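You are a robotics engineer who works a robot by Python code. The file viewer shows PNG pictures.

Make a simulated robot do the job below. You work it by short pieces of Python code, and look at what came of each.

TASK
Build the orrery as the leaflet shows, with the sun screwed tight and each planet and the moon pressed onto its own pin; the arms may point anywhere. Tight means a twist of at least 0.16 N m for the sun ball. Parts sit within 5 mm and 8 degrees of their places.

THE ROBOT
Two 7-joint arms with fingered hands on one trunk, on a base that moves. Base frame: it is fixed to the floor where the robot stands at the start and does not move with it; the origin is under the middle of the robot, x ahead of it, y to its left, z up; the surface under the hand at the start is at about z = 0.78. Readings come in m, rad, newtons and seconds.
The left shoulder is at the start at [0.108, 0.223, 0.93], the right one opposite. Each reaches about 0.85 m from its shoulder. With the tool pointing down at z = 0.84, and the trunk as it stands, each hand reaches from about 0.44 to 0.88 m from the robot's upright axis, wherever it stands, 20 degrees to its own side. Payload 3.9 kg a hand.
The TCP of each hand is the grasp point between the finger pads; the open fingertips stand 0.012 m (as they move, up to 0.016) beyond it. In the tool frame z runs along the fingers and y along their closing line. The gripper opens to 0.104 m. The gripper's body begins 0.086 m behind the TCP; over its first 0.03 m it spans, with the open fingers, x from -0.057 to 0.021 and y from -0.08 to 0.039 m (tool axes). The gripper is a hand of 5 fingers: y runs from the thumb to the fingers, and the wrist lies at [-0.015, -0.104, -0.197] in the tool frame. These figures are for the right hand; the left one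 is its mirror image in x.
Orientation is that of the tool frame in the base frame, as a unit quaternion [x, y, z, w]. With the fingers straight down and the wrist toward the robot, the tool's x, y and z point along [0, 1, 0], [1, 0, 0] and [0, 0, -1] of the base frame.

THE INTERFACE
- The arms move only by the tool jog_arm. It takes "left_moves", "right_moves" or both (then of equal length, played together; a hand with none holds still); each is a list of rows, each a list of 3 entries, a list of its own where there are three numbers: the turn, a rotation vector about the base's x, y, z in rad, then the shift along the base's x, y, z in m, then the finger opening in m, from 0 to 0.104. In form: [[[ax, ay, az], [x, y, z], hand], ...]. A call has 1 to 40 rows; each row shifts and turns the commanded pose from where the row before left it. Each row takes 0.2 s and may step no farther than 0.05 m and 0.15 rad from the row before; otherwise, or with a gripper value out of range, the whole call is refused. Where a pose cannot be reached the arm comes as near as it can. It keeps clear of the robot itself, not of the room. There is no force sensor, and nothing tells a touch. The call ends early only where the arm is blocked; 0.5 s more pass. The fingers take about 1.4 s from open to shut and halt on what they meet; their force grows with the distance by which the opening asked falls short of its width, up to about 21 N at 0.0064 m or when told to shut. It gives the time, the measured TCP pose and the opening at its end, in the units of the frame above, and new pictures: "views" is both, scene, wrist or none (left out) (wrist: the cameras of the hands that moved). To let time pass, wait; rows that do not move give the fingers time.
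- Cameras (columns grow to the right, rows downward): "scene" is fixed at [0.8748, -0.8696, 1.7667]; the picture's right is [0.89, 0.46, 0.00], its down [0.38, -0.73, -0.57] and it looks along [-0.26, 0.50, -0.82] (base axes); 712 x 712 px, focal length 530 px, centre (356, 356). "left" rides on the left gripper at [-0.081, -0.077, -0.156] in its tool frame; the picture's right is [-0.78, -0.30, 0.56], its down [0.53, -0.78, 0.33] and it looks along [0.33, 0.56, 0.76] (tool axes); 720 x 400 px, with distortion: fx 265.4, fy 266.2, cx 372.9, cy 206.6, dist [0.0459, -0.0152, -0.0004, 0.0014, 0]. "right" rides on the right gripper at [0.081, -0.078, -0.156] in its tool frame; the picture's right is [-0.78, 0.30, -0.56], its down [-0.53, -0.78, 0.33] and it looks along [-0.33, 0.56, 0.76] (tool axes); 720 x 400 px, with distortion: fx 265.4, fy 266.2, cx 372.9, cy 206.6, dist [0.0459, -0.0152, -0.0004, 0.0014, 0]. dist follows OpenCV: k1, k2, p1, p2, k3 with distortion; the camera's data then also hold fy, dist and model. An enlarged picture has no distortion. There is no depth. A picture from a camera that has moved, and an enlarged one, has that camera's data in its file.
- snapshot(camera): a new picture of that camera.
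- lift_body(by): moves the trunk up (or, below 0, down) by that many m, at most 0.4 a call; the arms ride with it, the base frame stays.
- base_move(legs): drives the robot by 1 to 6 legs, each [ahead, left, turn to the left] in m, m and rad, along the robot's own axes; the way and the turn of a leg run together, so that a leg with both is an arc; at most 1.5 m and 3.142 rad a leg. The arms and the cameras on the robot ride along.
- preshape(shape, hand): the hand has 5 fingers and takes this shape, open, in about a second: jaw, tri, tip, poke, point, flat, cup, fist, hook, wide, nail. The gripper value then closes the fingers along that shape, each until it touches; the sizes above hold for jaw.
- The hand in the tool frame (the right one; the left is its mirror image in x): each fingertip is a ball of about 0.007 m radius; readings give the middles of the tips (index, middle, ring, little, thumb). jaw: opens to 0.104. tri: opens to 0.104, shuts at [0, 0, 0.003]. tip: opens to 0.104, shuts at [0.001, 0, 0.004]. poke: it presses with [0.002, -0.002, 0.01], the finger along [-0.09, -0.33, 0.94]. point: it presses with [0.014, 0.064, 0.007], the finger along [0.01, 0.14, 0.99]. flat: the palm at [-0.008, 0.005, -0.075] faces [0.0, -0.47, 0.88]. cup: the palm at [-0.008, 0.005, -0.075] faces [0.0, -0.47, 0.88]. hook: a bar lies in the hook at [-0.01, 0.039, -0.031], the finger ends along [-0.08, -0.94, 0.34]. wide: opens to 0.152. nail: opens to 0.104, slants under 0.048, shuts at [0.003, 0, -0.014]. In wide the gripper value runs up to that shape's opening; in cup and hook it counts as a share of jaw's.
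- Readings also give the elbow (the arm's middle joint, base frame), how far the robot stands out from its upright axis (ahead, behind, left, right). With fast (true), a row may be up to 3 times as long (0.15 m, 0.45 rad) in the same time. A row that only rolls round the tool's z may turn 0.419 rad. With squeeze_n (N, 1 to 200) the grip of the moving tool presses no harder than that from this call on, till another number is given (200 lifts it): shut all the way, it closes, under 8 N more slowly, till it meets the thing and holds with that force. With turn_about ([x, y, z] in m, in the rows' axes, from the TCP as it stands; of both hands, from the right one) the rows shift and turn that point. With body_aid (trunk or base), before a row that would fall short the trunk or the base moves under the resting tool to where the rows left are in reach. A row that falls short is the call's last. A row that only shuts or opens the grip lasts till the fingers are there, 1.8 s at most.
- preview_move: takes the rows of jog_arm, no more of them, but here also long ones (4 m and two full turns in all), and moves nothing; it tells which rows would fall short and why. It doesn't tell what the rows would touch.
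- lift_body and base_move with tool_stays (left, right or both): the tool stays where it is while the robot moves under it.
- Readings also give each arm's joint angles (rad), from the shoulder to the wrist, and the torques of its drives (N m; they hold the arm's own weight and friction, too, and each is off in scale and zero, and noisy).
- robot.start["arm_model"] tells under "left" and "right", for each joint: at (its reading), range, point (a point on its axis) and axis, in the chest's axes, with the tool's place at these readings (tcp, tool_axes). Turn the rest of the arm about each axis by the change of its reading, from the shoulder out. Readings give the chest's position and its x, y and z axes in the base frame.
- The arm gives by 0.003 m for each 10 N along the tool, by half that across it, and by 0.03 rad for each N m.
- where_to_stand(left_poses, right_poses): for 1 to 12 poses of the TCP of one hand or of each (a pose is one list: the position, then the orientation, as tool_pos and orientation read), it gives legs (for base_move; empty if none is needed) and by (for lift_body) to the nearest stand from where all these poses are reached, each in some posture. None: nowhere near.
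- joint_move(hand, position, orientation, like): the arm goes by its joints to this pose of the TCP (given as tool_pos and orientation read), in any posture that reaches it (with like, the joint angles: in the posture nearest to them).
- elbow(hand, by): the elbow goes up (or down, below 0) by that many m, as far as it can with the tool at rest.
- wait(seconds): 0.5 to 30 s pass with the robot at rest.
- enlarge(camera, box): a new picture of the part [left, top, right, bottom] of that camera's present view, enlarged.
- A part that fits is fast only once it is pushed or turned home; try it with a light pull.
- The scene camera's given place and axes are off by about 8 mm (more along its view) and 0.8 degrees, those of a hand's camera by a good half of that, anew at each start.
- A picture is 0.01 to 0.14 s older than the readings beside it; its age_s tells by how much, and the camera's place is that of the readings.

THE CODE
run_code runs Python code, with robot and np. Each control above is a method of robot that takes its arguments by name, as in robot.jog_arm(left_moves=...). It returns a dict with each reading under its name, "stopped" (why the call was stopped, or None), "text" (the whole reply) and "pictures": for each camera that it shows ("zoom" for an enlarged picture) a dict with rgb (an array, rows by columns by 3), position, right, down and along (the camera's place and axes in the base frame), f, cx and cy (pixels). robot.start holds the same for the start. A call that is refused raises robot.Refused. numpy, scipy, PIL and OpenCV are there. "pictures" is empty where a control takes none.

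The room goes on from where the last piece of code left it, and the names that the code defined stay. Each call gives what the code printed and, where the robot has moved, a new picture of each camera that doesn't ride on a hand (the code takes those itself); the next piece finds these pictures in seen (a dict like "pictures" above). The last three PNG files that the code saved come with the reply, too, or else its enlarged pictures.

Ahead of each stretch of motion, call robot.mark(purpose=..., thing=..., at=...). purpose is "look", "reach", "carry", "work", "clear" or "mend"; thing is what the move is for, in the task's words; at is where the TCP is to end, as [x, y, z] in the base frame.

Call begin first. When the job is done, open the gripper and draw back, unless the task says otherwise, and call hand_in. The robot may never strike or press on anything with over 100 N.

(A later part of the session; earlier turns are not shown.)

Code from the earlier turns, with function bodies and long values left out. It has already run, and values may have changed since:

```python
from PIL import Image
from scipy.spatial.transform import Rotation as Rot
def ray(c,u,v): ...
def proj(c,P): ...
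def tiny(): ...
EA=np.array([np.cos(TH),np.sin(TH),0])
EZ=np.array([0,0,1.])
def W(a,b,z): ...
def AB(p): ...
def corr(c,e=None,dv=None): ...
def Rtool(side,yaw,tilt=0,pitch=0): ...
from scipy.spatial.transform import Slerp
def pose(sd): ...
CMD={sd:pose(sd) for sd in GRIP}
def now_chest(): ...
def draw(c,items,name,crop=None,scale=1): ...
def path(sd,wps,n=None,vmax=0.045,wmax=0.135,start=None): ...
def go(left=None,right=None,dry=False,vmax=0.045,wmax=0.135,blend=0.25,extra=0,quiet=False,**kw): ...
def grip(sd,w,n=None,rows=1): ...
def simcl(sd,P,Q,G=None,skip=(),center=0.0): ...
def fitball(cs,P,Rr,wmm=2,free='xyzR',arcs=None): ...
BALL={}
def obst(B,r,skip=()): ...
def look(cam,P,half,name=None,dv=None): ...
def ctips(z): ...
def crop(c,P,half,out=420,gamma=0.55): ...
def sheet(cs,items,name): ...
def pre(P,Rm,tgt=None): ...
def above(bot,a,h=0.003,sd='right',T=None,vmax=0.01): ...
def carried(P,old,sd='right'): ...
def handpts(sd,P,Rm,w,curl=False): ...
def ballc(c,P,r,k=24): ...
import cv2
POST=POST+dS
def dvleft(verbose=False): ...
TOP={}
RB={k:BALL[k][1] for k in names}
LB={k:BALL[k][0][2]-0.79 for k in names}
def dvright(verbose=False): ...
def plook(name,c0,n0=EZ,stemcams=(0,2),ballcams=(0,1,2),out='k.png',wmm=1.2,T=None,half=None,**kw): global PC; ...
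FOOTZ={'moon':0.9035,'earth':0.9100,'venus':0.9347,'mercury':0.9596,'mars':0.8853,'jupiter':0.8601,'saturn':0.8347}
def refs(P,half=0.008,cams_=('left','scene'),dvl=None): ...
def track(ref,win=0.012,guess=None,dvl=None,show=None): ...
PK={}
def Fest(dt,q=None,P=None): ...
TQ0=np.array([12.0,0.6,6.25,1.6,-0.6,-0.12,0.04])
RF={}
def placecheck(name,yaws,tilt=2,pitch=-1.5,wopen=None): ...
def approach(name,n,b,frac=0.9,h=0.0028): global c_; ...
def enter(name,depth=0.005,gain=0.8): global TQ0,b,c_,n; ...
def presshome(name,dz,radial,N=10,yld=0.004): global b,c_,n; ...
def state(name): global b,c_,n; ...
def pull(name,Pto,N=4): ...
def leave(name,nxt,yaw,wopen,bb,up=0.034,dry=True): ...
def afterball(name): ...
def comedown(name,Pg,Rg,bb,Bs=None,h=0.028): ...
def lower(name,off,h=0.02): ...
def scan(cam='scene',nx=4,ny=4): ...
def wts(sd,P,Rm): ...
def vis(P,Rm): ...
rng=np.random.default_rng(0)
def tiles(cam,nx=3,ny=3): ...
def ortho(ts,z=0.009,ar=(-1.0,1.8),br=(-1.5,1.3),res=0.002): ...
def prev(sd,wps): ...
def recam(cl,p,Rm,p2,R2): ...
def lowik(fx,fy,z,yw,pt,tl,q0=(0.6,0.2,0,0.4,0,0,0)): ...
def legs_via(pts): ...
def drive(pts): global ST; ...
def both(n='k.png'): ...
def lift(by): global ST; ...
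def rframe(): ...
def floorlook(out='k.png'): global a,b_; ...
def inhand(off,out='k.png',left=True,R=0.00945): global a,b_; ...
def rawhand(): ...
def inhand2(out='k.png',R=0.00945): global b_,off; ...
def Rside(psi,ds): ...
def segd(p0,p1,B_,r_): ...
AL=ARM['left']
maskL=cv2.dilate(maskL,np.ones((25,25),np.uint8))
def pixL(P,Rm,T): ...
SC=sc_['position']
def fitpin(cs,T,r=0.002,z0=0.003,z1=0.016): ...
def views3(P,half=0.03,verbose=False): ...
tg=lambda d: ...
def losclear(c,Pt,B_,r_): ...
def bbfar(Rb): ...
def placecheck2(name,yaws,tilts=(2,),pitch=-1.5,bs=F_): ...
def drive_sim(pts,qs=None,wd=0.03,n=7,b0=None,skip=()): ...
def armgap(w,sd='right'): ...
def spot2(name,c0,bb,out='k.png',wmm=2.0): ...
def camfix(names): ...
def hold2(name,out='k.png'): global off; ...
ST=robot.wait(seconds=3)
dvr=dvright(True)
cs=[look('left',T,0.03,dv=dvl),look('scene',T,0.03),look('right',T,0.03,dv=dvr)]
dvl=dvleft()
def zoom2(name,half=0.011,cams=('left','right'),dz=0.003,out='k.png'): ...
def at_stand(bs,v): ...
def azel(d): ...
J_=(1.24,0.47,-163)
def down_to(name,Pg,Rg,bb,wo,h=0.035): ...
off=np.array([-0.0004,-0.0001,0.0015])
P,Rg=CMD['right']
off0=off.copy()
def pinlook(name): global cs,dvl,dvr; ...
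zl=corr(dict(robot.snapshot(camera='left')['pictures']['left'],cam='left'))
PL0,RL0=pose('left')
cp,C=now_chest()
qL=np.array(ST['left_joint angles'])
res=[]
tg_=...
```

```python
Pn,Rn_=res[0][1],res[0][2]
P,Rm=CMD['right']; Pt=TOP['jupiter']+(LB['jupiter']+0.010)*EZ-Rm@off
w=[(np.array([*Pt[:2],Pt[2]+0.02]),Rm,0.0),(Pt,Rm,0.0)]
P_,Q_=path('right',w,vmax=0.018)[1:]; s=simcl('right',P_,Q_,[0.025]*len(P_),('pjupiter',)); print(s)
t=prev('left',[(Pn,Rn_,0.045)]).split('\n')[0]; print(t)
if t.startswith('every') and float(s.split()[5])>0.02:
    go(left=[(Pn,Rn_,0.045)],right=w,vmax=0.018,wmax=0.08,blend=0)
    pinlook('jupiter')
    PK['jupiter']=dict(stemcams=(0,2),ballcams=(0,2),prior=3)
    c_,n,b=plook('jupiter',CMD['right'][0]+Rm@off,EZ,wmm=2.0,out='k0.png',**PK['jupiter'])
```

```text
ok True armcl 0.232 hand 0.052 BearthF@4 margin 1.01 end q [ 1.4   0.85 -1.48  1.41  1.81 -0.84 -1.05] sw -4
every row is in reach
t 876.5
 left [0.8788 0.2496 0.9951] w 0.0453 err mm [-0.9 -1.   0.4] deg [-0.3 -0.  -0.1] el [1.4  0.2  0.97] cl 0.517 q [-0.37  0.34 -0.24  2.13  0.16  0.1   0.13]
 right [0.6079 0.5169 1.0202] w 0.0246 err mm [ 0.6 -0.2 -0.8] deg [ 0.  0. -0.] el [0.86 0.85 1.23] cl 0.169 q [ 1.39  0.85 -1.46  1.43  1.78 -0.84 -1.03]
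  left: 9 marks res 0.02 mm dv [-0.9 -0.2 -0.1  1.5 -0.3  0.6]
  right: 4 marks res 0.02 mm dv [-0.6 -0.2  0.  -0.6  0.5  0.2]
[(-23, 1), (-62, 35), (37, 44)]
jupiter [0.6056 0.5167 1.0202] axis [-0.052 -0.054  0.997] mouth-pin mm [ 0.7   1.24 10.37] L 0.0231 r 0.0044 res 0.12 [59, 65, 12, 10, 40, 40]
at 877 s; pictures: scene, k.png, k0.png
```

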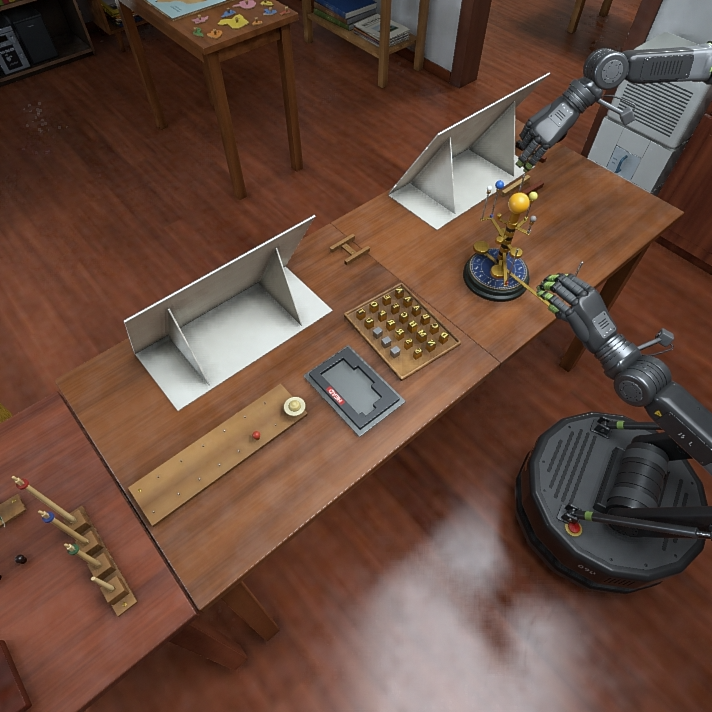

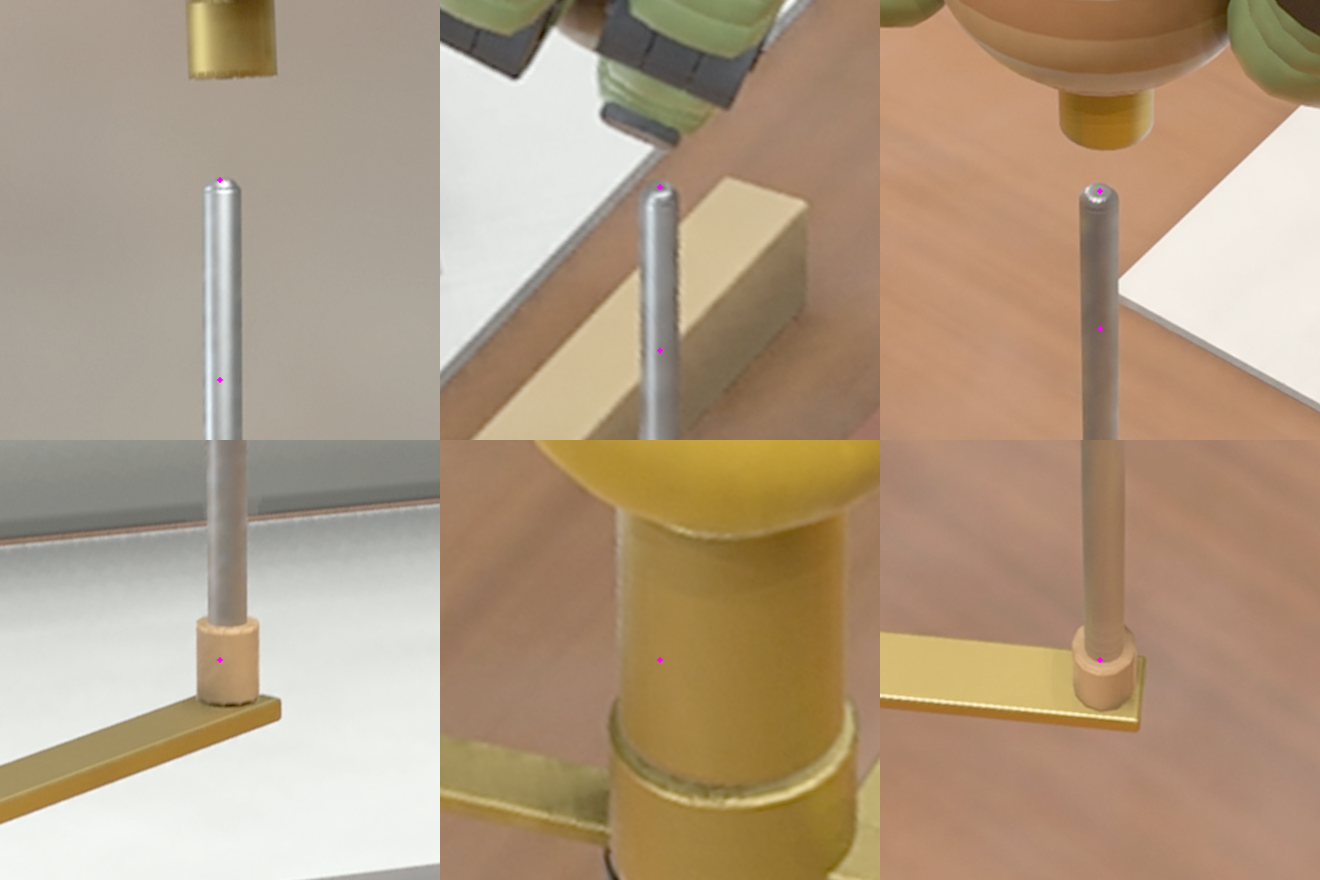

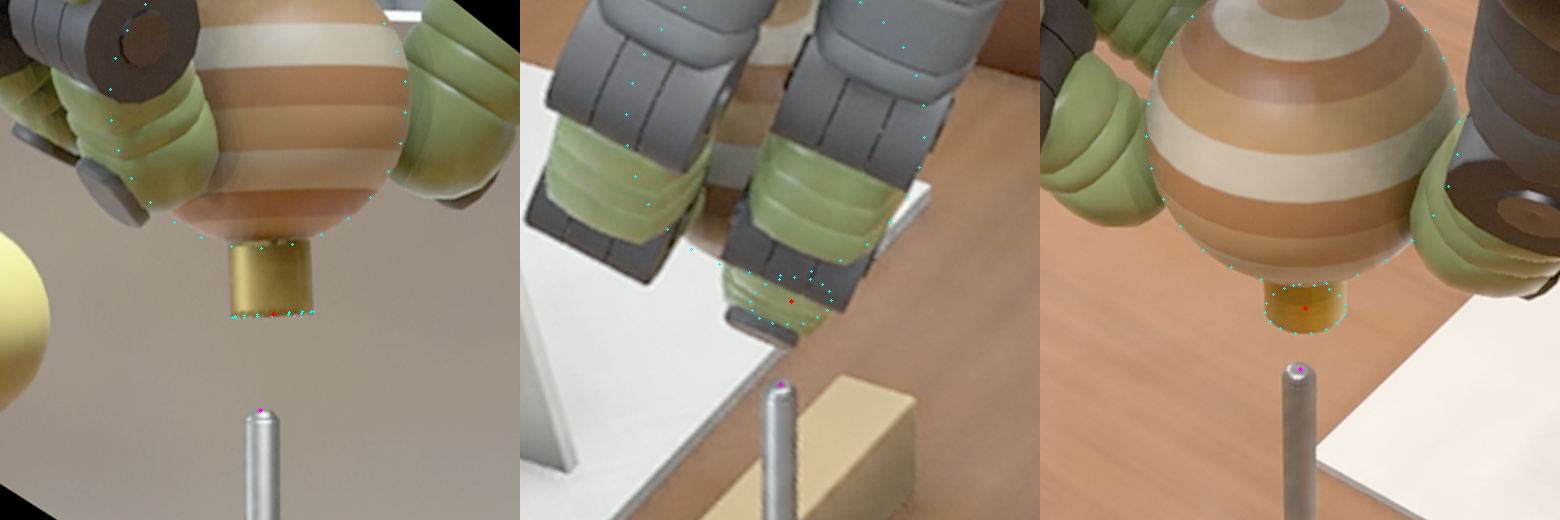

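```python
Tn,rp=fitpin([cs[0],cs[2]],TOP['jupiter']); print(AB(Tn-TOP['jupiter'])*1000,rp); TOP['jupiter']=Tn+0.0001*EZ
track2=track
def track(ref,win=0.012,guess=None,dvl=None,show=None):
    if len(ref[2])>1: return track2(ref,win,guess,dvl,show)
    P,half,cr=ref; g=P if guess is None else guess; dvl=dvleft() if dvl is None else dvl; c0=cr[0]
    k=int(round(160*(half+win)/half)); c=crop(look('left',g,0.04,dv=dvl),g,half*k/160,k)
    m=cv2.matchTemplate(c['rgb'].astype(np.float32),c0['rgb'].astype(np.float32),cv2.TM_CCOEFF_NORMED); i,j=np.unravel_index(m.argmax(),m.shape); di=dj=0
    if 0<i<m.shape[0]-1 and 0<j<m.shape[1]-1:
        di=0.5*(m[i-1,j]-m[i+1,j])/(m[i-1,j]-2*m[i,j]+m[i+1,j]); dj=0.5*(m[i,j-1]-m[i,j+1])/(m[i,j-1]-2*m[i,j]+m[i,j+1])
    o_,v=ray(c,j+dj+80-0.5,i+di+80-0.5); u=(P-POST)*[1,1,0]; u/=np.linalg.norm(u); Q=o_+v*((P-o_)@u)/(v@u)
    im=c['rgb'].copy(); cv2.circle(im,(int(j+80),int(i+80)),2,(255,0,255),-1); Image.fromarray(im).save('f.png')
    return Q,[round(float(m[i,j]),2)],0
RF['jupiter']=refs(np.array([*TOP['jupiter'][:2],FOOTZ['jupiter']-0.004]),0.006,cams_=('left',),dvl=dvl)
n=W(-0.022,-0.019,1); n/=np.linalg.norm(n); c_=b+LB['jupiter']*n
old=CMD['right']; Rc=above(b,n,0.0025,T=TOP['jupiter'],vmax=0.006)
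PK['jupiter']=dict(stemcams=(0,2),ballcams=(2,),prior=6)
c_,n,b=plook('jupiter',carried(c_,old),EZ,wmm=1.0,out='k0.png',**PK['jupiter']); cc=zoom2('jupiter')
```

```text
[0.3575 0.2579 0.    ] 0.0018417852021638248
t 877.3
 right [0.6074 0.5153 1.0126] w 0.0246 err mm [-0.1 -1.3 -0.7] deg [ 0.  -0.2  0.1] el [0.86 0.85 1.22] cl 0.168 q [ 1.36  0.86 -1.45  1.44  1.78 -0.8  -1.05]
jupiter [0.6065 0.5164 1.0118] axis [-0.008 -0.017  1.   ] mouth-pin mm [ 0.16 -0.2   1.76] L 0.0231 r 0.0044 res 0.16 [65, 12, 8, 40, 40]
right az 67 el 1, px/mm 30.0
right az 127 el 41, px/mm 30.0
at 877 s; pictures: scene, k0.png, k.png
```

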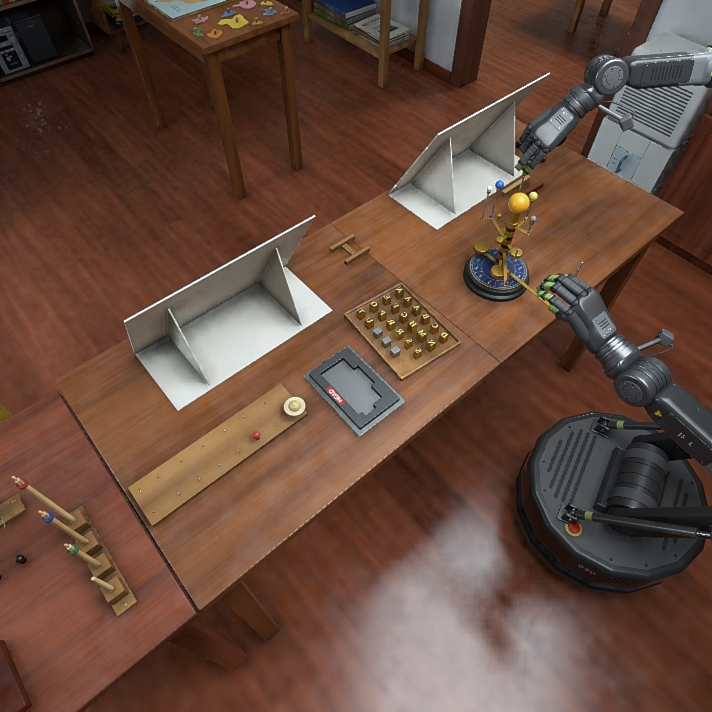

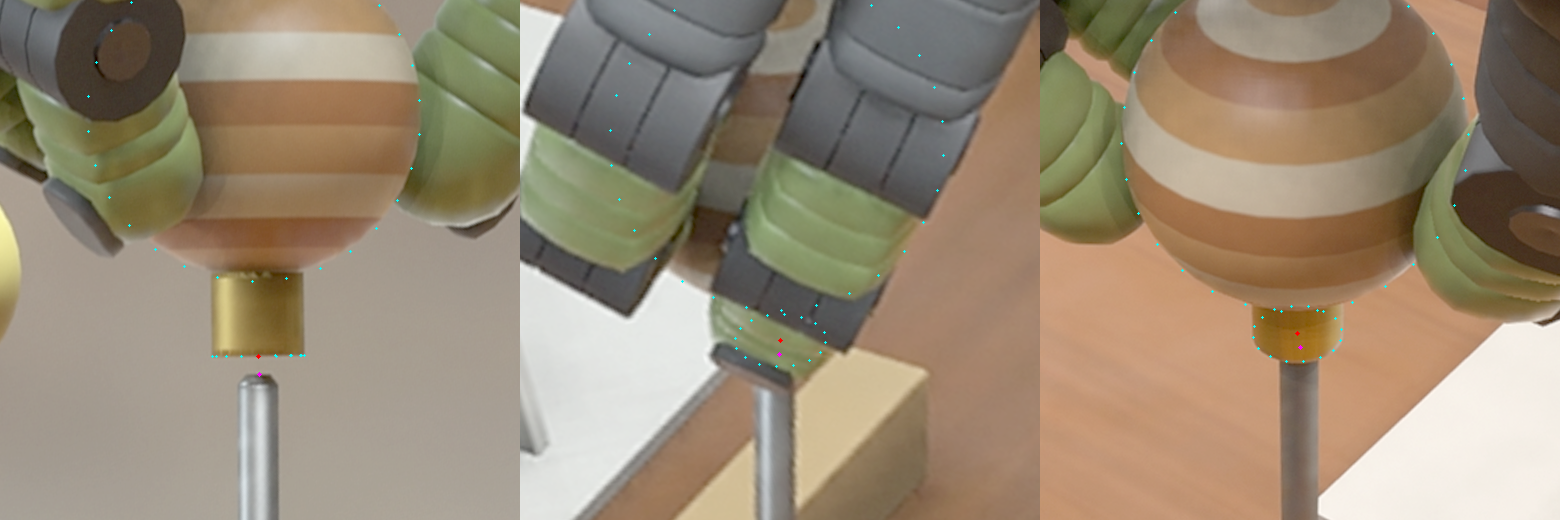

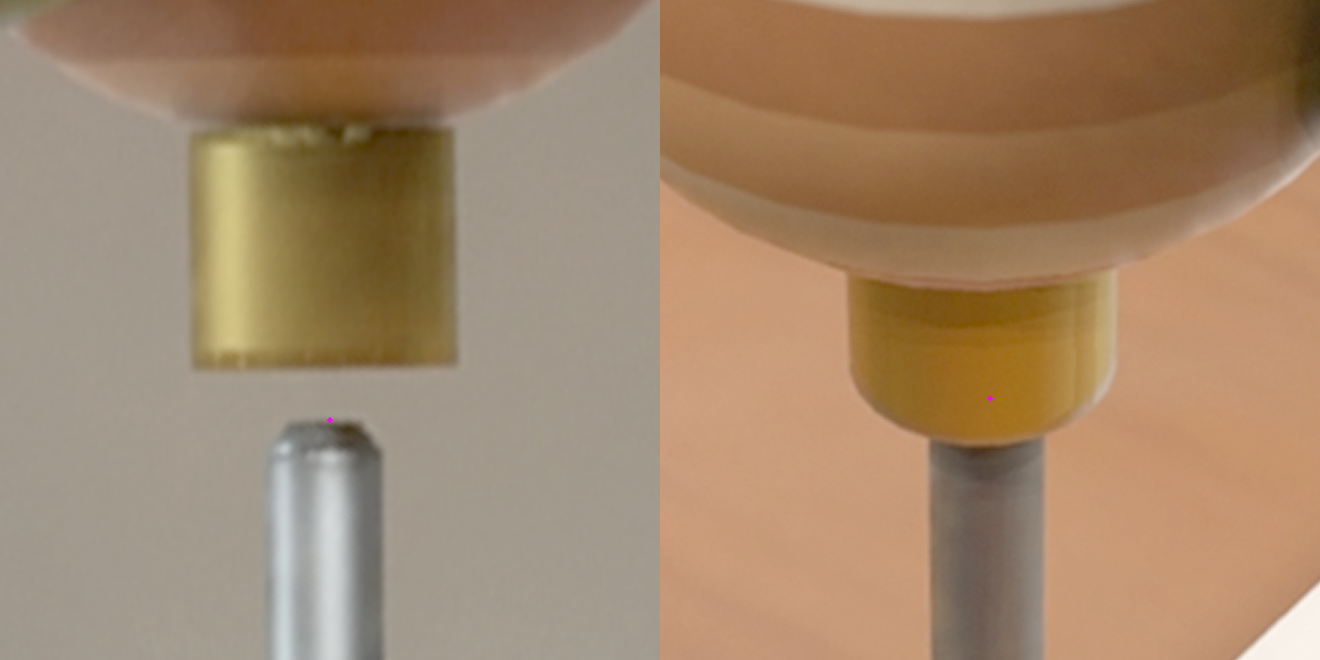

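```python
TOP['jupiter']=TOP['jupiter']-0.00007*EZ
b=TOP['jupiter']+W(0.00014,-0.00006,0.0018)
enter('jupiter',depth=0.005,gain=0.8); PE=CMD['right'][0].copy()
```

```text
t 878.6
 right [0.6101 0.5164 1.0059] w 0.0246 err mm [ 2.6 -0.2 -0.6] deg [ 0.  -0.2  0.1] el [0.86 0.85 1.22] cl 0.167 q [ 1.34  0.87 -1.45  1.45  1.78 -0.79 -1.06]
jupiter [0.607  0.5174 1.0056] axis [-0.006 -0.016  1.   ] mouth-pin mm [ 0.68  0.83 -4.35] L 0.0231 r 0.0044 res 0.12 [67, 12, 8, 40, 40]
vs expected [0.67 1.   0.62] | foot moved mm [ 0.87  0.51 -0.16] [1.0] | depth 4.20 [13.37, 1.9, 7.27, 2.17, 0.42, 0.74, 0.01]
at 879 s; pictures: scene, f.png, k.png
```

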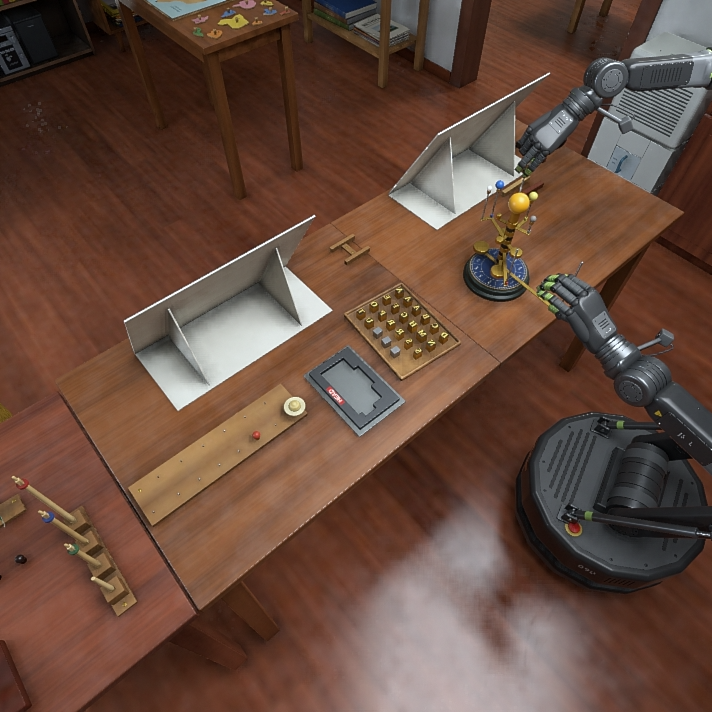

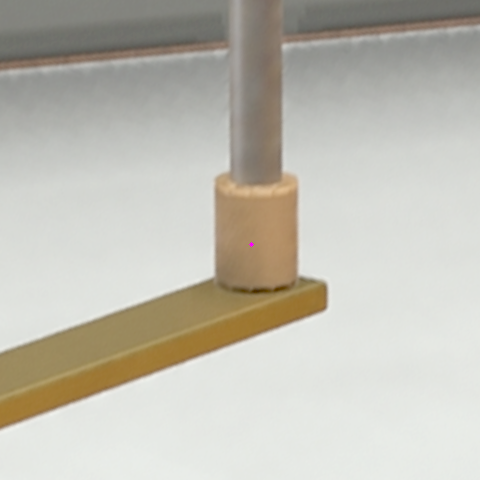

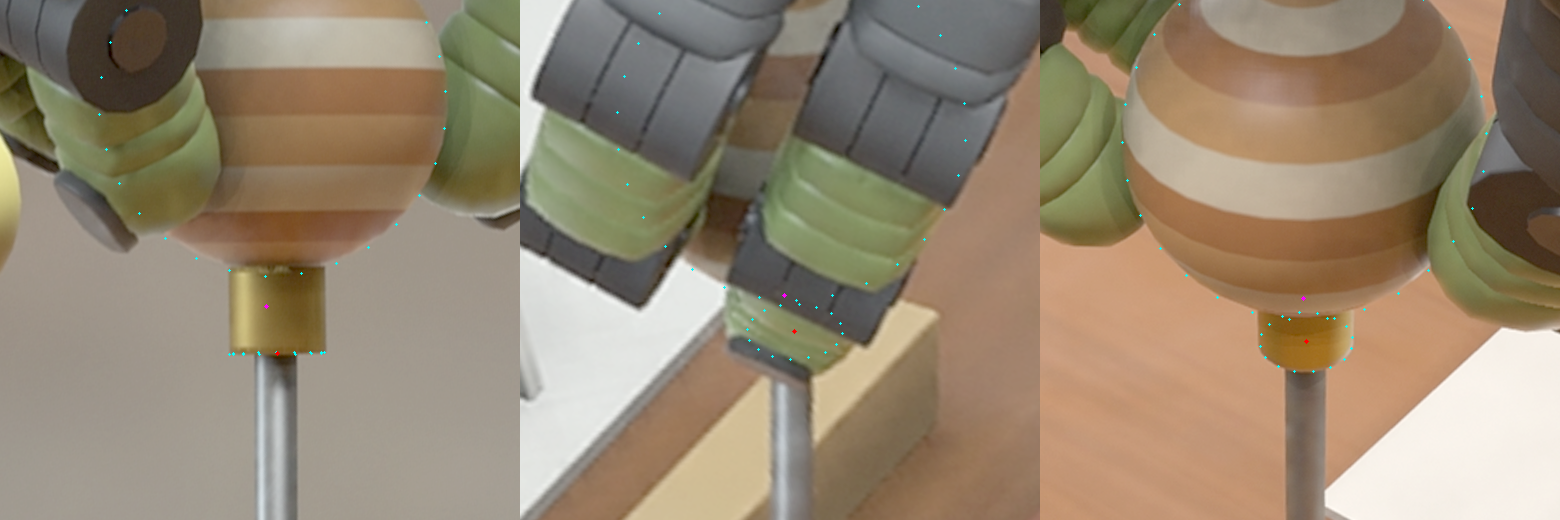

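```python
def press2(name,free,th,extra,N=9,hpin=None):
    """down by 'free', then along the arc of the arm's give 'th', with 'extra' for the hand's own give"""
    P,Rm=CMD['right']; u=(TOP[name]-POST)*[1,1,0]; r_=np.linalg.norm(u); u/=r_; hp=c_[2]-(FOOTZ[name]-0.008); ax=np.cross(EZ,u)
    def at(s,e):
        D=Rot.from_rotvec(ax*th*s).as_matrix(); return (c_+D@(P-c_)-(free*min(1,0.6+0.4*s)+r_*th*s+extra*e)*EZ+hp*th*s*u,D@Rm,0.0)
    go(right=[at(0,0),at(0.8,0.3),at(1,1)],vmax=0.004,blend=0,squeeze_n=N)
def state2(name,th=0.045):
    global c_,n,b
    u=(TOP[name]-POST)*[1,1,0]; r_=np.linalg.norm(u); u/=r_
    F,sc,e=track(RF[name],guess=RF[name][0]-th*r_*EZ); dF=F-RF[name][0]; th=-dF[2]/r_; ng=EZ+th*u
    cg=TOP[name]+dF+th*(TOP[name][2]-RF[name][0][2])*u+(LB[name]-0.0072)*ng
    c_,n,b=plook(name,cg,ng,wmm=1.5,**PK.get(name,{}))
    hp=TOP[name][2]-RF[name][0][2]; dep=TOP[name][2]+dF[2]-b[2]-hp*th*th/2
    print('foot moved mm',(AB(dF)*1000).round(2),sc,'tilt %.3f | depth %.2f'%(th,dep*1000),'| force',Fest(np.array(ST['right_joint torques'])-TQ0),'| ball in cmd tool',(CMD['right'][1].T@(c_-CMD['right'][0])*1000).round(1)); return dF,dep
RE=CMD['right'][1].copy(); print('before: ball in cmd tool',(CMD['right'][1].T@(c_-CMD['right'][0])*1000).round(1))
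press2('jupiter',0.0033,0.046,0.0036); dF,dep=state2('jupiter')
```

```text
before: ball in cmd tool [ 0.  -0.9  0.9]
t 880.0
 right [0.6061 0.5238 0.995 ] w 0.0233 err mm [2.3 1.1 1.9] deg [ 0.1  0.3 -0. ] el [0.87 0.86 1.21] cl 0.158 q [ 1.29  0.87 -1.42  1.4   1.84 -0.78 -1.14]
jupiter [0.6034 0.5242 0.9948] axis [-0.052  0.031  0.998] mouth-pin mm [ -1.89   6.5  -15.13] L 0.0231 r 0.0044 res 0.11 [61, 12, 10, 40, 40]
foot moved mm [ 1.46  0.85 -7.5 ] [0.98] tilt 0.053 | depth 7.44 | force [ 0.6  0.2 -2.3] | ball in cmd tool [-0.9 -1.3 -1.6]
at 880 s; pictures: scene, f.png, k.png
```

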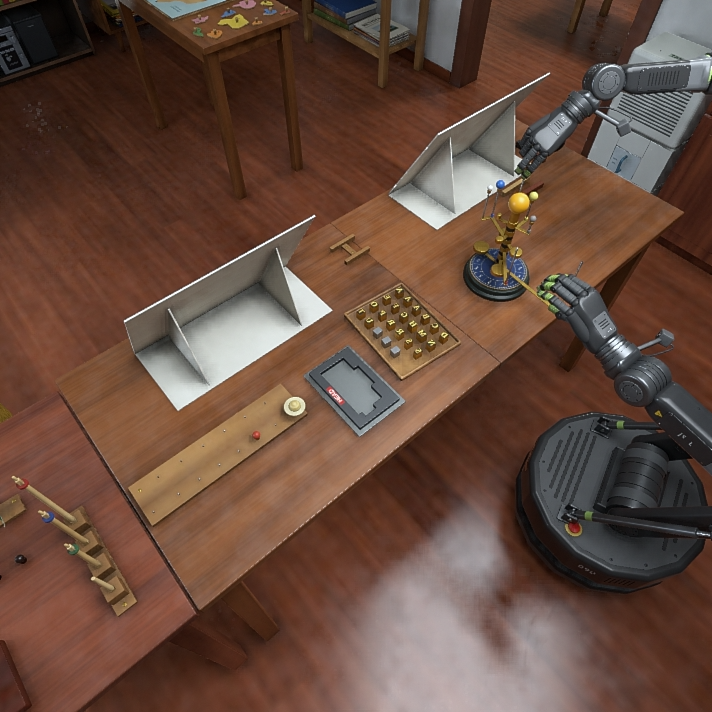

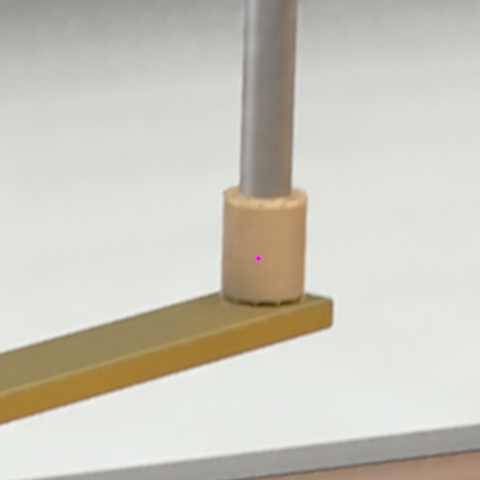

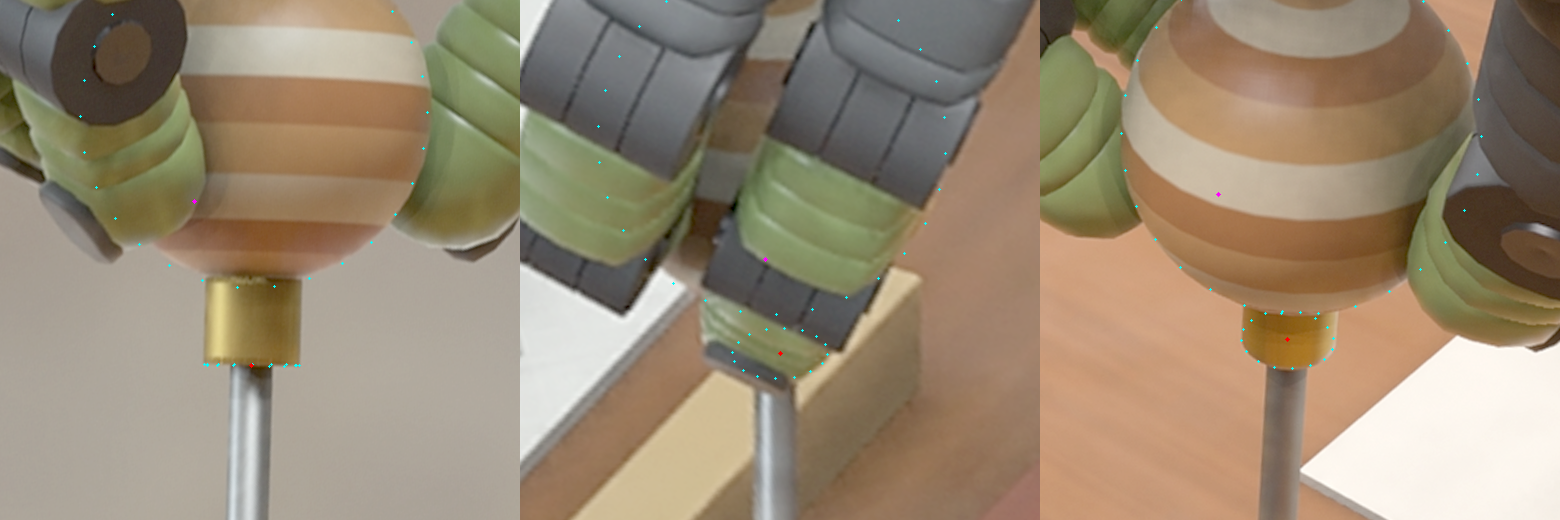

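```python
def pull2(name,Pto,Rto,N=4):
    P,Rm=CMD['right']; sl=Slerp([0,1],Rot.from_matrix([Rm,Rto]))
    go(right=[(P+0.7*(Pto-P),sl(0.7).as_matrix(),0.0),(Pto,Rto,0.0)],vmax=0.006,blend=0,squeeze_n=N); return state2(name,-0.012)
uJ=(TOP['jupiter']-POST)*[1,1,0]; uJ/=np.linalg.norm(uJ)
dF,dep=pull2('jupiter',PE-0.0008*EZ-0.0015*uJ,RE)
```

```text
t 881.2
 right [0.6106 0.5148 1.0052] w 0.0214 err mm [ 2.4 -0.5 -0.5] deg [0.2 0.1 0.1] el [0.86 0.85 1.22] cl 0.168 q [ 1.37  0.87 -1.49  1.45  1.78 -0.77 -1.05]
jupiter [0.6077 0.5158 1.0042] axis [-0.001 -0.015  1.   ] mouth-pin mm [ 1.18 -0.84 -5.75] L 0.0231 r 0.0044 res 0.11 [66, 12, 8, 40, 40]
foot moved mm [0.57 0.34 1.79] [1.0] tilt -0.013 | depth 7.52 | force [0.  1.5 2. ] | ball in cmd tool [ 0.1 -0.6  1.5]
at 881 s; pictures: scene, f.png, k.png
```

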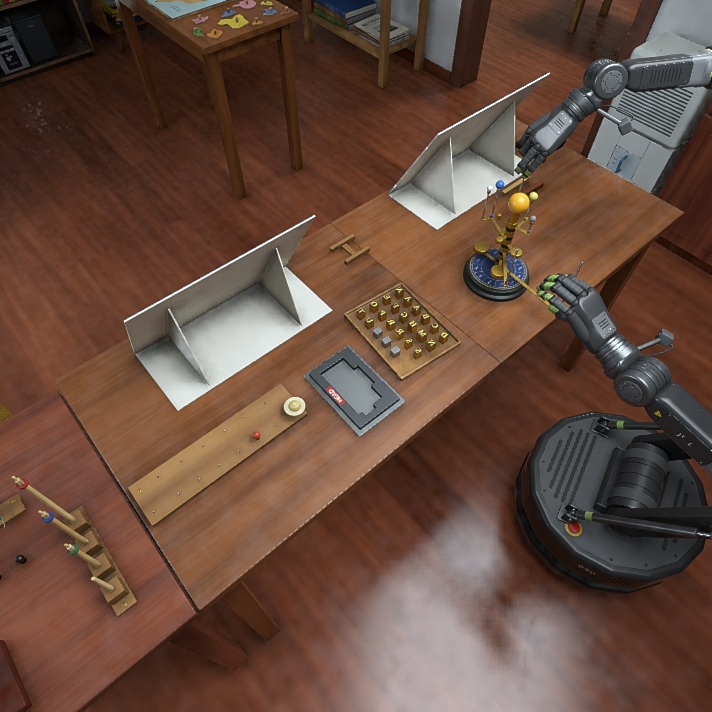

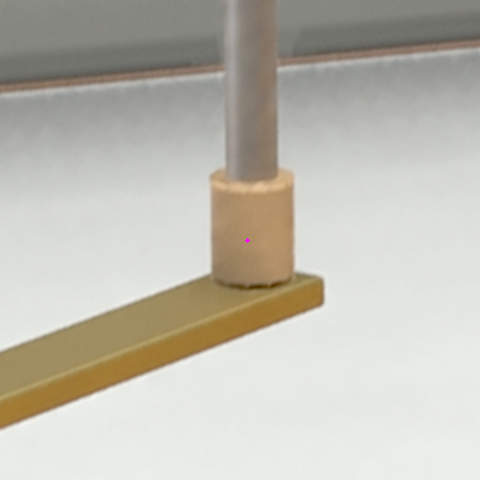

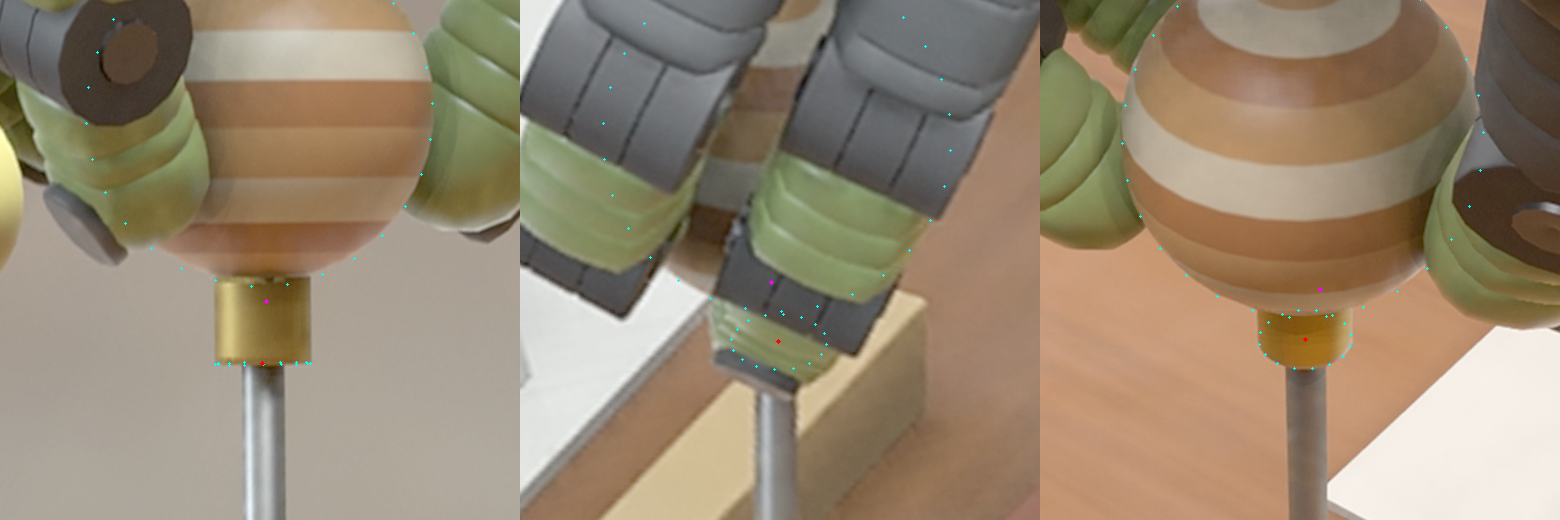

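```python
BALL['jupiterF']=(TOP['jupiter']+W(0.0006,0.0003,0)+(LB['jupiter']-0.0075)*EZ,0.016)
KM=(1.24,-0.28,-163); M_=(1.25,0.47,-163)
camL_R=rframe()[1].T@(look('left',TOP['mars'],0.03)['position']-rframe()[0]); tcpL_R=rframe()[1].T@(CMD['left'][0]-rframe()[0])
CL=at_stand(M_,camL_R); print(AB(at_stand(M_,tcpL_R)),azel(CL-TOP['mars'])); placecheck2('mars',[-60],(-20,),bs=M_)
P,Rm=CMD['right']; robot.mark(purpose='clear',thing='Jupiter',at=(P+0.06*EZ).tolist())
go(right=[(P-0.0015*EZ,Rm,0.04)],blend=0,extra=3); print(ST['right_fingertips'])
bbA=np.array([-0.0003,0.0002,0.0019]); Rg=Rtool('right',-60,-20,-1.5); Pg=BALL['mars'][0]-Rg@bbA
Pup=Pg.copy(); Pup[2]=1.085; Pp,Rp=pre(Pup,Rg,KM); P=CMD['right'][0]; print(AB(Pp))
w=[(P+0.025*EZ,Rm,0.04),(P+0.05*EZ+0.003*EA,Rm,0.038),(Pp,Rp,0.027)]
P_,Q_=path('right',w,vmax=0.03)[1:]; s=simcl('right',P_,Q_,[0.04]*len(P_),('pjupiter','jupiterF')); print(s); t=prev('right',w).split('\n')[0]; print(t,armgap(w))
if ST['right_width']>0.036 and t.startswith('every') and float(s.split()[5])>0.02:
    go(right=w,vmax=0.03,blend=0)
    PK['jupiter']=dict(stemcams=(0,1),ballcams=(0,1)); dF,dep=state2('jupiter',0)
    drive_sim([KM],wd=0.027)
```

```text
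[0.907  0.2407 0.9947] (0, 1)
mars -60 -20 closed 0.055 BsunF open 0.053 BsunF los L 6.1 S 2.1 ('sw -98..37', array([ 1.3,  0.5, -1.4,  1.4,  1.7, -0.9, -1.1]))
t 882.5
 right [0.6105 0.515  1.0048] w 0.0411 err mm [ 2.3 -0.3  0.6] deg [ 0.1  0.2 -0. ] el [0.86 0.85 1.22] cl 0.167 q [ 1.37  0.87 -1.49  1.45  1.78 -0.77 -1.05]
[[0.009, 0.0273, 0.0041], [-0.0094, 0.0268, 0.0045], [-0.0248, -0.0066, -0.0609], [-0.0371, -0.0069, -0.066], [-0.0002, -0.0286, 0.0034]]
[0.6311 0.4423 1.085 ]
ok True armcl 0.235 hand 0.045 BearthF@0 margin 0.83 end q [ 1.49  0.62 -1.39  1.19  2.03 -1.18 -1.45] sw -8
every row is in reach 0.2573620126779887
t 884.2
 right [0.6332 0.4408 1.0843] w 0.0297 err mm [ 2.1 -1.5 -0.7] deg [-0.   0.1  0. ] el [0.83 0.78 1.24] cl 0.210 q [ 1.47  0.63 -1.38  1.22  2.01 -1.16 -1.43]
jupiter [0.6069 0.517  1.0024] axis [ 0.026 -0.01   1.   ] mouth-pin mm [-0.16  0.25 -7.57] L 0.0231 r 0.0044 res 0.23 [87, 57, 12, 12, 40, 40]
foot moved mm [0.54 0.31 0.  ] [1.0] tilt -0.000 | depth 7.57 | force [0.8 1.2 1.8] | ball in cmd tool [ 43.8 -78.7  69.8]
   ('left', 'hand') (0.117, 'psaturn', [0.88, 0.25, 0.99])
   ('left', 'arm') (0.143, 'psaturn', [0.88, 0.25, 0.99])
   ('left', 'maxa') (1.476,)
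   ('right', 'hand') (0.039, 'BsunF', [0.63, 0.4, 1.08])
   ('right', 'arm') (0.096, 'BsunF', [0.63, 0.36, 1.08])
   ('right', 'maxa') (1.226,)
at 884 s; pictures: scene, f.png, k.png
```

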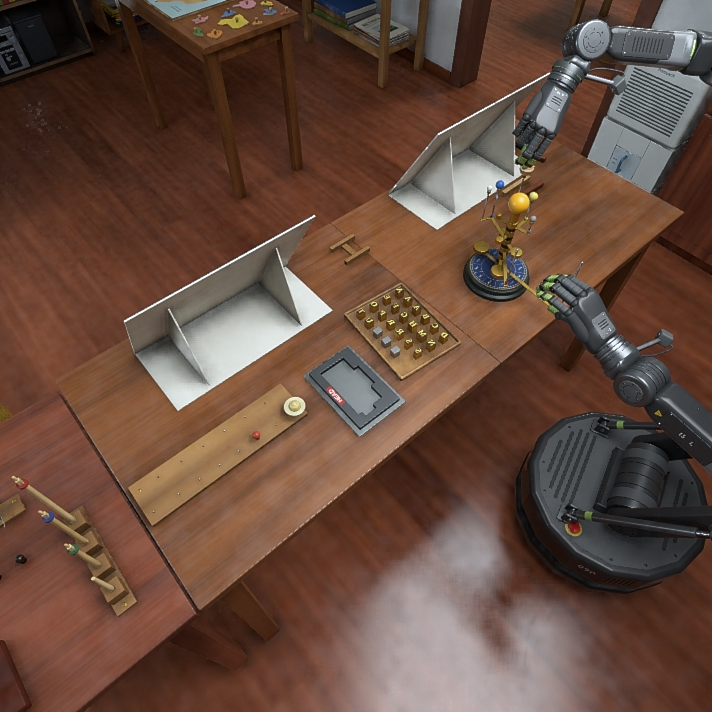

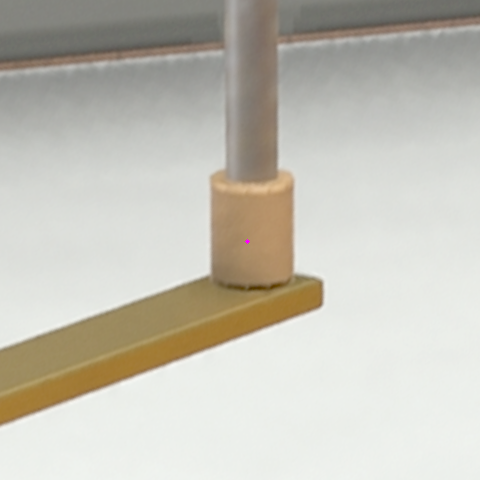

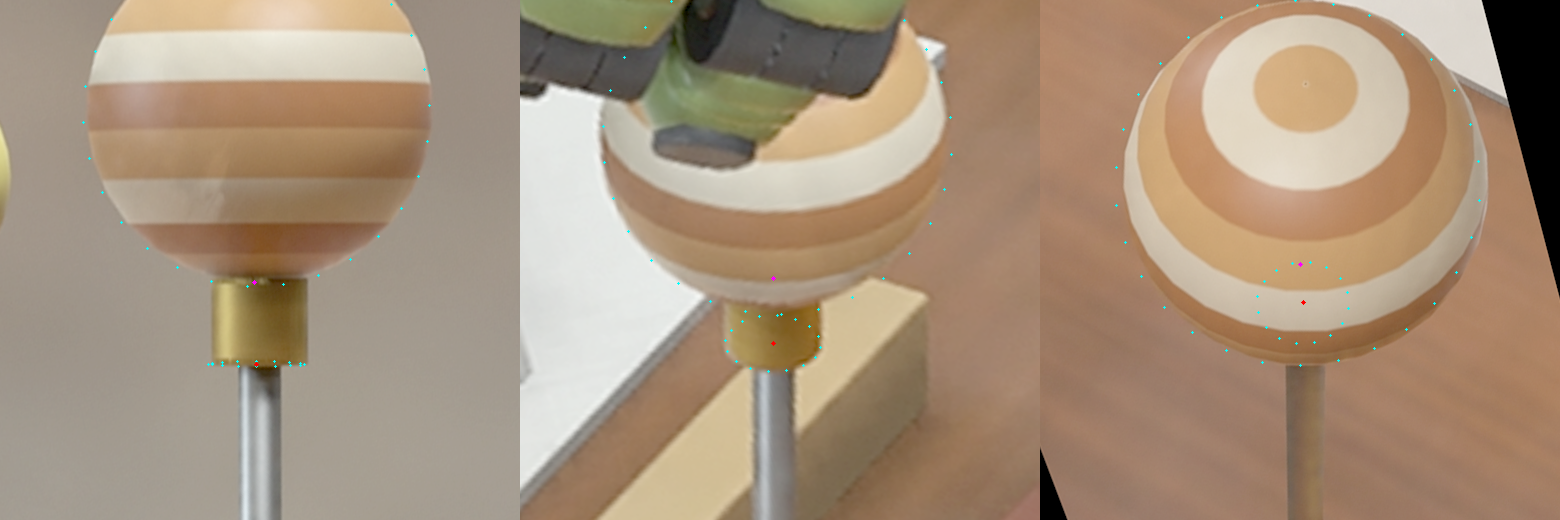

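```python
BALL['jupiterF']=(c_.copy(),0.016)
robot.mark(purpose='reach',thing='Mars',at=Pg.tolist())
drive([KM]); print([(sd,AB(CMD[sd][0]).round(3)) for sd in CMD])
pr,p3,zr=down_to('mars',Pg,Rg,bbA,0.027,h=0.028)
pj,Rj,e=fitball([zr],pr,RB['mars'],wmm=0.8,free='xyR',arcs=[(0,360)]); print(AB(pj),Rj,e)
```

```text
[[0.208, 0.735, -0.011]] t 888.1 None base [ 1.233  -0.2636] h 197.2
[('left', array([ 0.887, -0.496,  0.994])), ('right', array([ 0.643, -0.302,  1.084]))]
ok True armcl 0.142 hand 0.049 peg1@6 margin 0.81 end q [ 1.07  0.43 -1.38  0.84  2.02 -0.92 -1.87] sw -10
every row is in reach gap to left arm 0.227 at the ball 0.036 ring
t 890.5
 right [ 0.6507 -0.3128  0.8341] w 0.0286 err mm [ 0.2  2.2 -0.5] deg [-0.3  0.1 -0. ] el [ 0.87 -0.01  1.12] cl 0.146 q [ 1.06  0.45 -1.35  0.89  1.97 -0.92 -1.82]
mars [ 0.6503 -0.3157  0.8047] res 0.05 off tool mm [ 8.9  2.1 28. ] tips-centre [31.7 35.6 37. ] tips dz [25.  30.6 27.5]
   prior in tool [ 8.6  2.3 29.9] beyond the tips 26.5
   size in tool [ 9.2  1.6 28.2] beyond the tips 24.8
   tips [[8.5, 20.3, 3.9], [-9.5, 19.5, 4.5], [-0.2, -21.6, 3.1]] w 0.0286 cmd-picture pose mm [-0.2 -3.2 -1. ]
[ 0.6503 -0.3158  0.8047] 0.007930847073719913 0.024017961886053756
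at 891 s; pictures: scene, k.png
```

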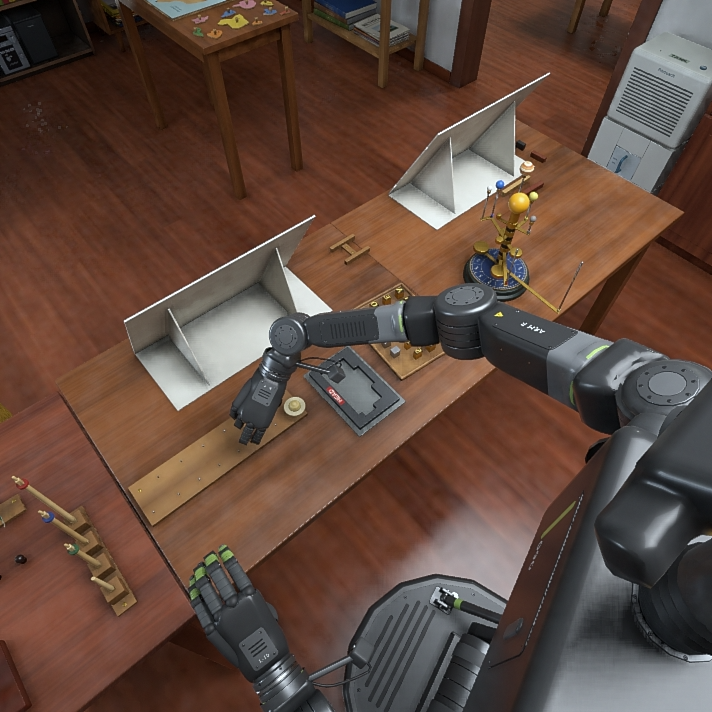

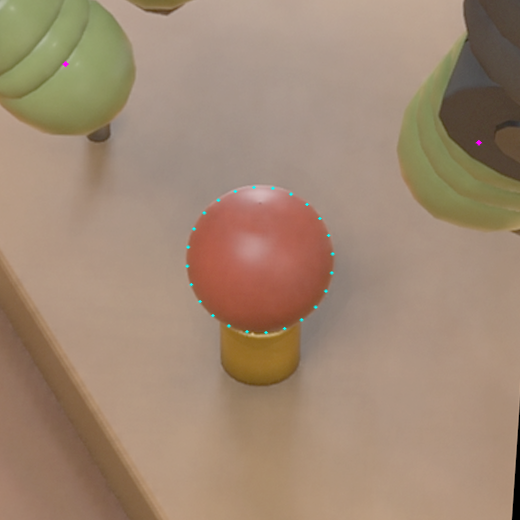

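```python
RB['mars']=0.00796
d=pr-(zr['tool'][0]+zr['tool'][1]@bbA); Pn=CMD['right'][0]+d*[0.9,0.9,1]+0.5*(zr['tool'][0][2]-CMD['right'][0][2])*EZ; print(AB(d))
go(right=[(Pn+0.009*EZ,Rg,0.026),(Pn,Rg,0.025)],vmax=0.012,blend=0)
pr,p3,zr=spot2('mars',BALL['mars'][0],bbA)
a=look('left',pr,0.035); sheet([crop(a,pr,0.03,600)],[ballc(a,pr,RB['mars'],24),*ctips(zr)[[0,1,4]]],'l.png'); print(azel(a['position']-pr))
```

```text
[ 0.0003 -0.0032 -0.0293]
t 891.6
 right [ 0.6502 -0.3153  0.8084] w 0.0269 err mm [-0.6  2.6  2.6] deg [-0.3 -0.  -0. ] el [ 0.87 -0.03  1.11] cl 0.149 q [ 1.04  0.39 -1.37  0.77  2.03 -0.92 -1.92]
mars [ 0.6502 -0.3157  0.8047] res 0.04 off tool mm [0.8 1.1 1.3] tips-centre [19.7 19.9 21.5] tips dz [-2.7  3.5  0. ]
   prior in tool [0.5 1.3 3.2] beyond the tips -0.0
   size in tool [0.3 1.4 3.5] beyond the tips 0.3
   tips [[9.0, 19.0, 3.5], [-9.4, 18.5, 3.6], [-0.3, -20.2, 2.8]] w 0.0269 cmd-picture pose mm [ 0.7 -3.7 -2. ]
(-14, 23)
at 892 s; pictures: scene, k.png, l.png
```

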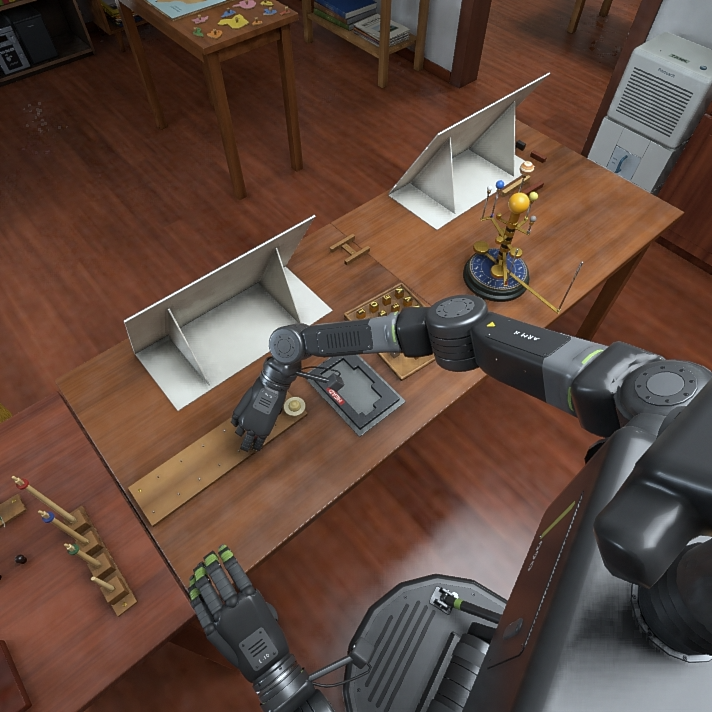

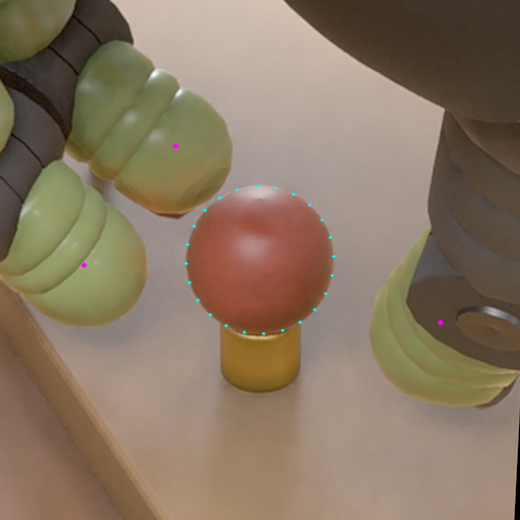

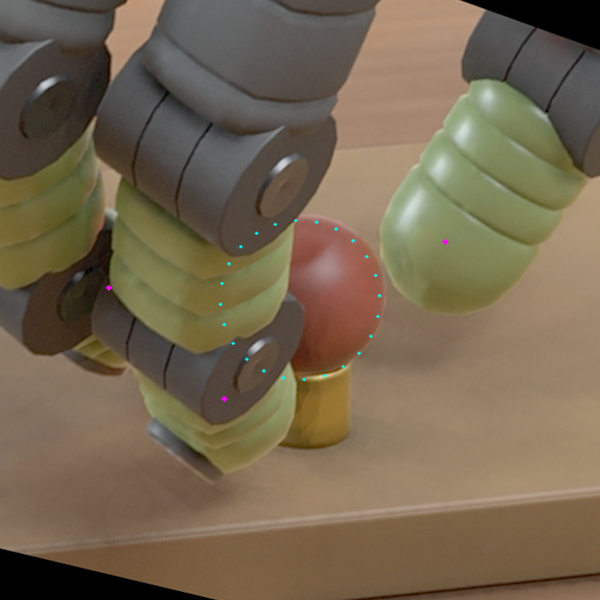

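```python
go(right=[(CMD['right'][0]+Rg@[0.0006,0.0009,0.0013],Rg,0.02)],blend=0)
grip('right',0.0,4)
off=np.array([0.0,0.0003,0.0019]); p,z=hold2('mars')
a=look('left',p,0.035); sheet([crop(a,p,0.03,600)],[ballc(a,p,RB['mars'],24),*ctips(z)[[0,1,4]]],'l.png')
```

```text
t 892.3
 right [ 0.6508 -0.3146  0.8053] w 0.0244 err mm [-0.5  4.1  0.9] deg [-0.3 -0.  -0. ] el [ 0.87 -0.03  1.11] cl 0.150 q [ 1.03  0.38 -1.37  0.77  2.02 -0.91 -1.93]
t 893.8
 right [ 0.651  -0.3147  0.8055] w 0.0034 err mm [-0.4  4.   1.1] deg [-0.3 -0.  -0. ] el [ 0.87 -0.03  1.11] cl 0.150 q [ 1.03  0.38 -1.37  0.77  2.02 -0.91 -1.92]
t 893.8 mars in tool mm [-0.9 -0.5  1.9] moved [-0.9 -0.8  0. ] res 0.21 dist [12.6 10.6 10.9] w 0.0034 [[8.2, 7.9, 4.3], [-9.2, 5.9, 3.2], [0.0, -11.3, 1.9]]
at 894 s; pictures: scene, k.png, l.png
```

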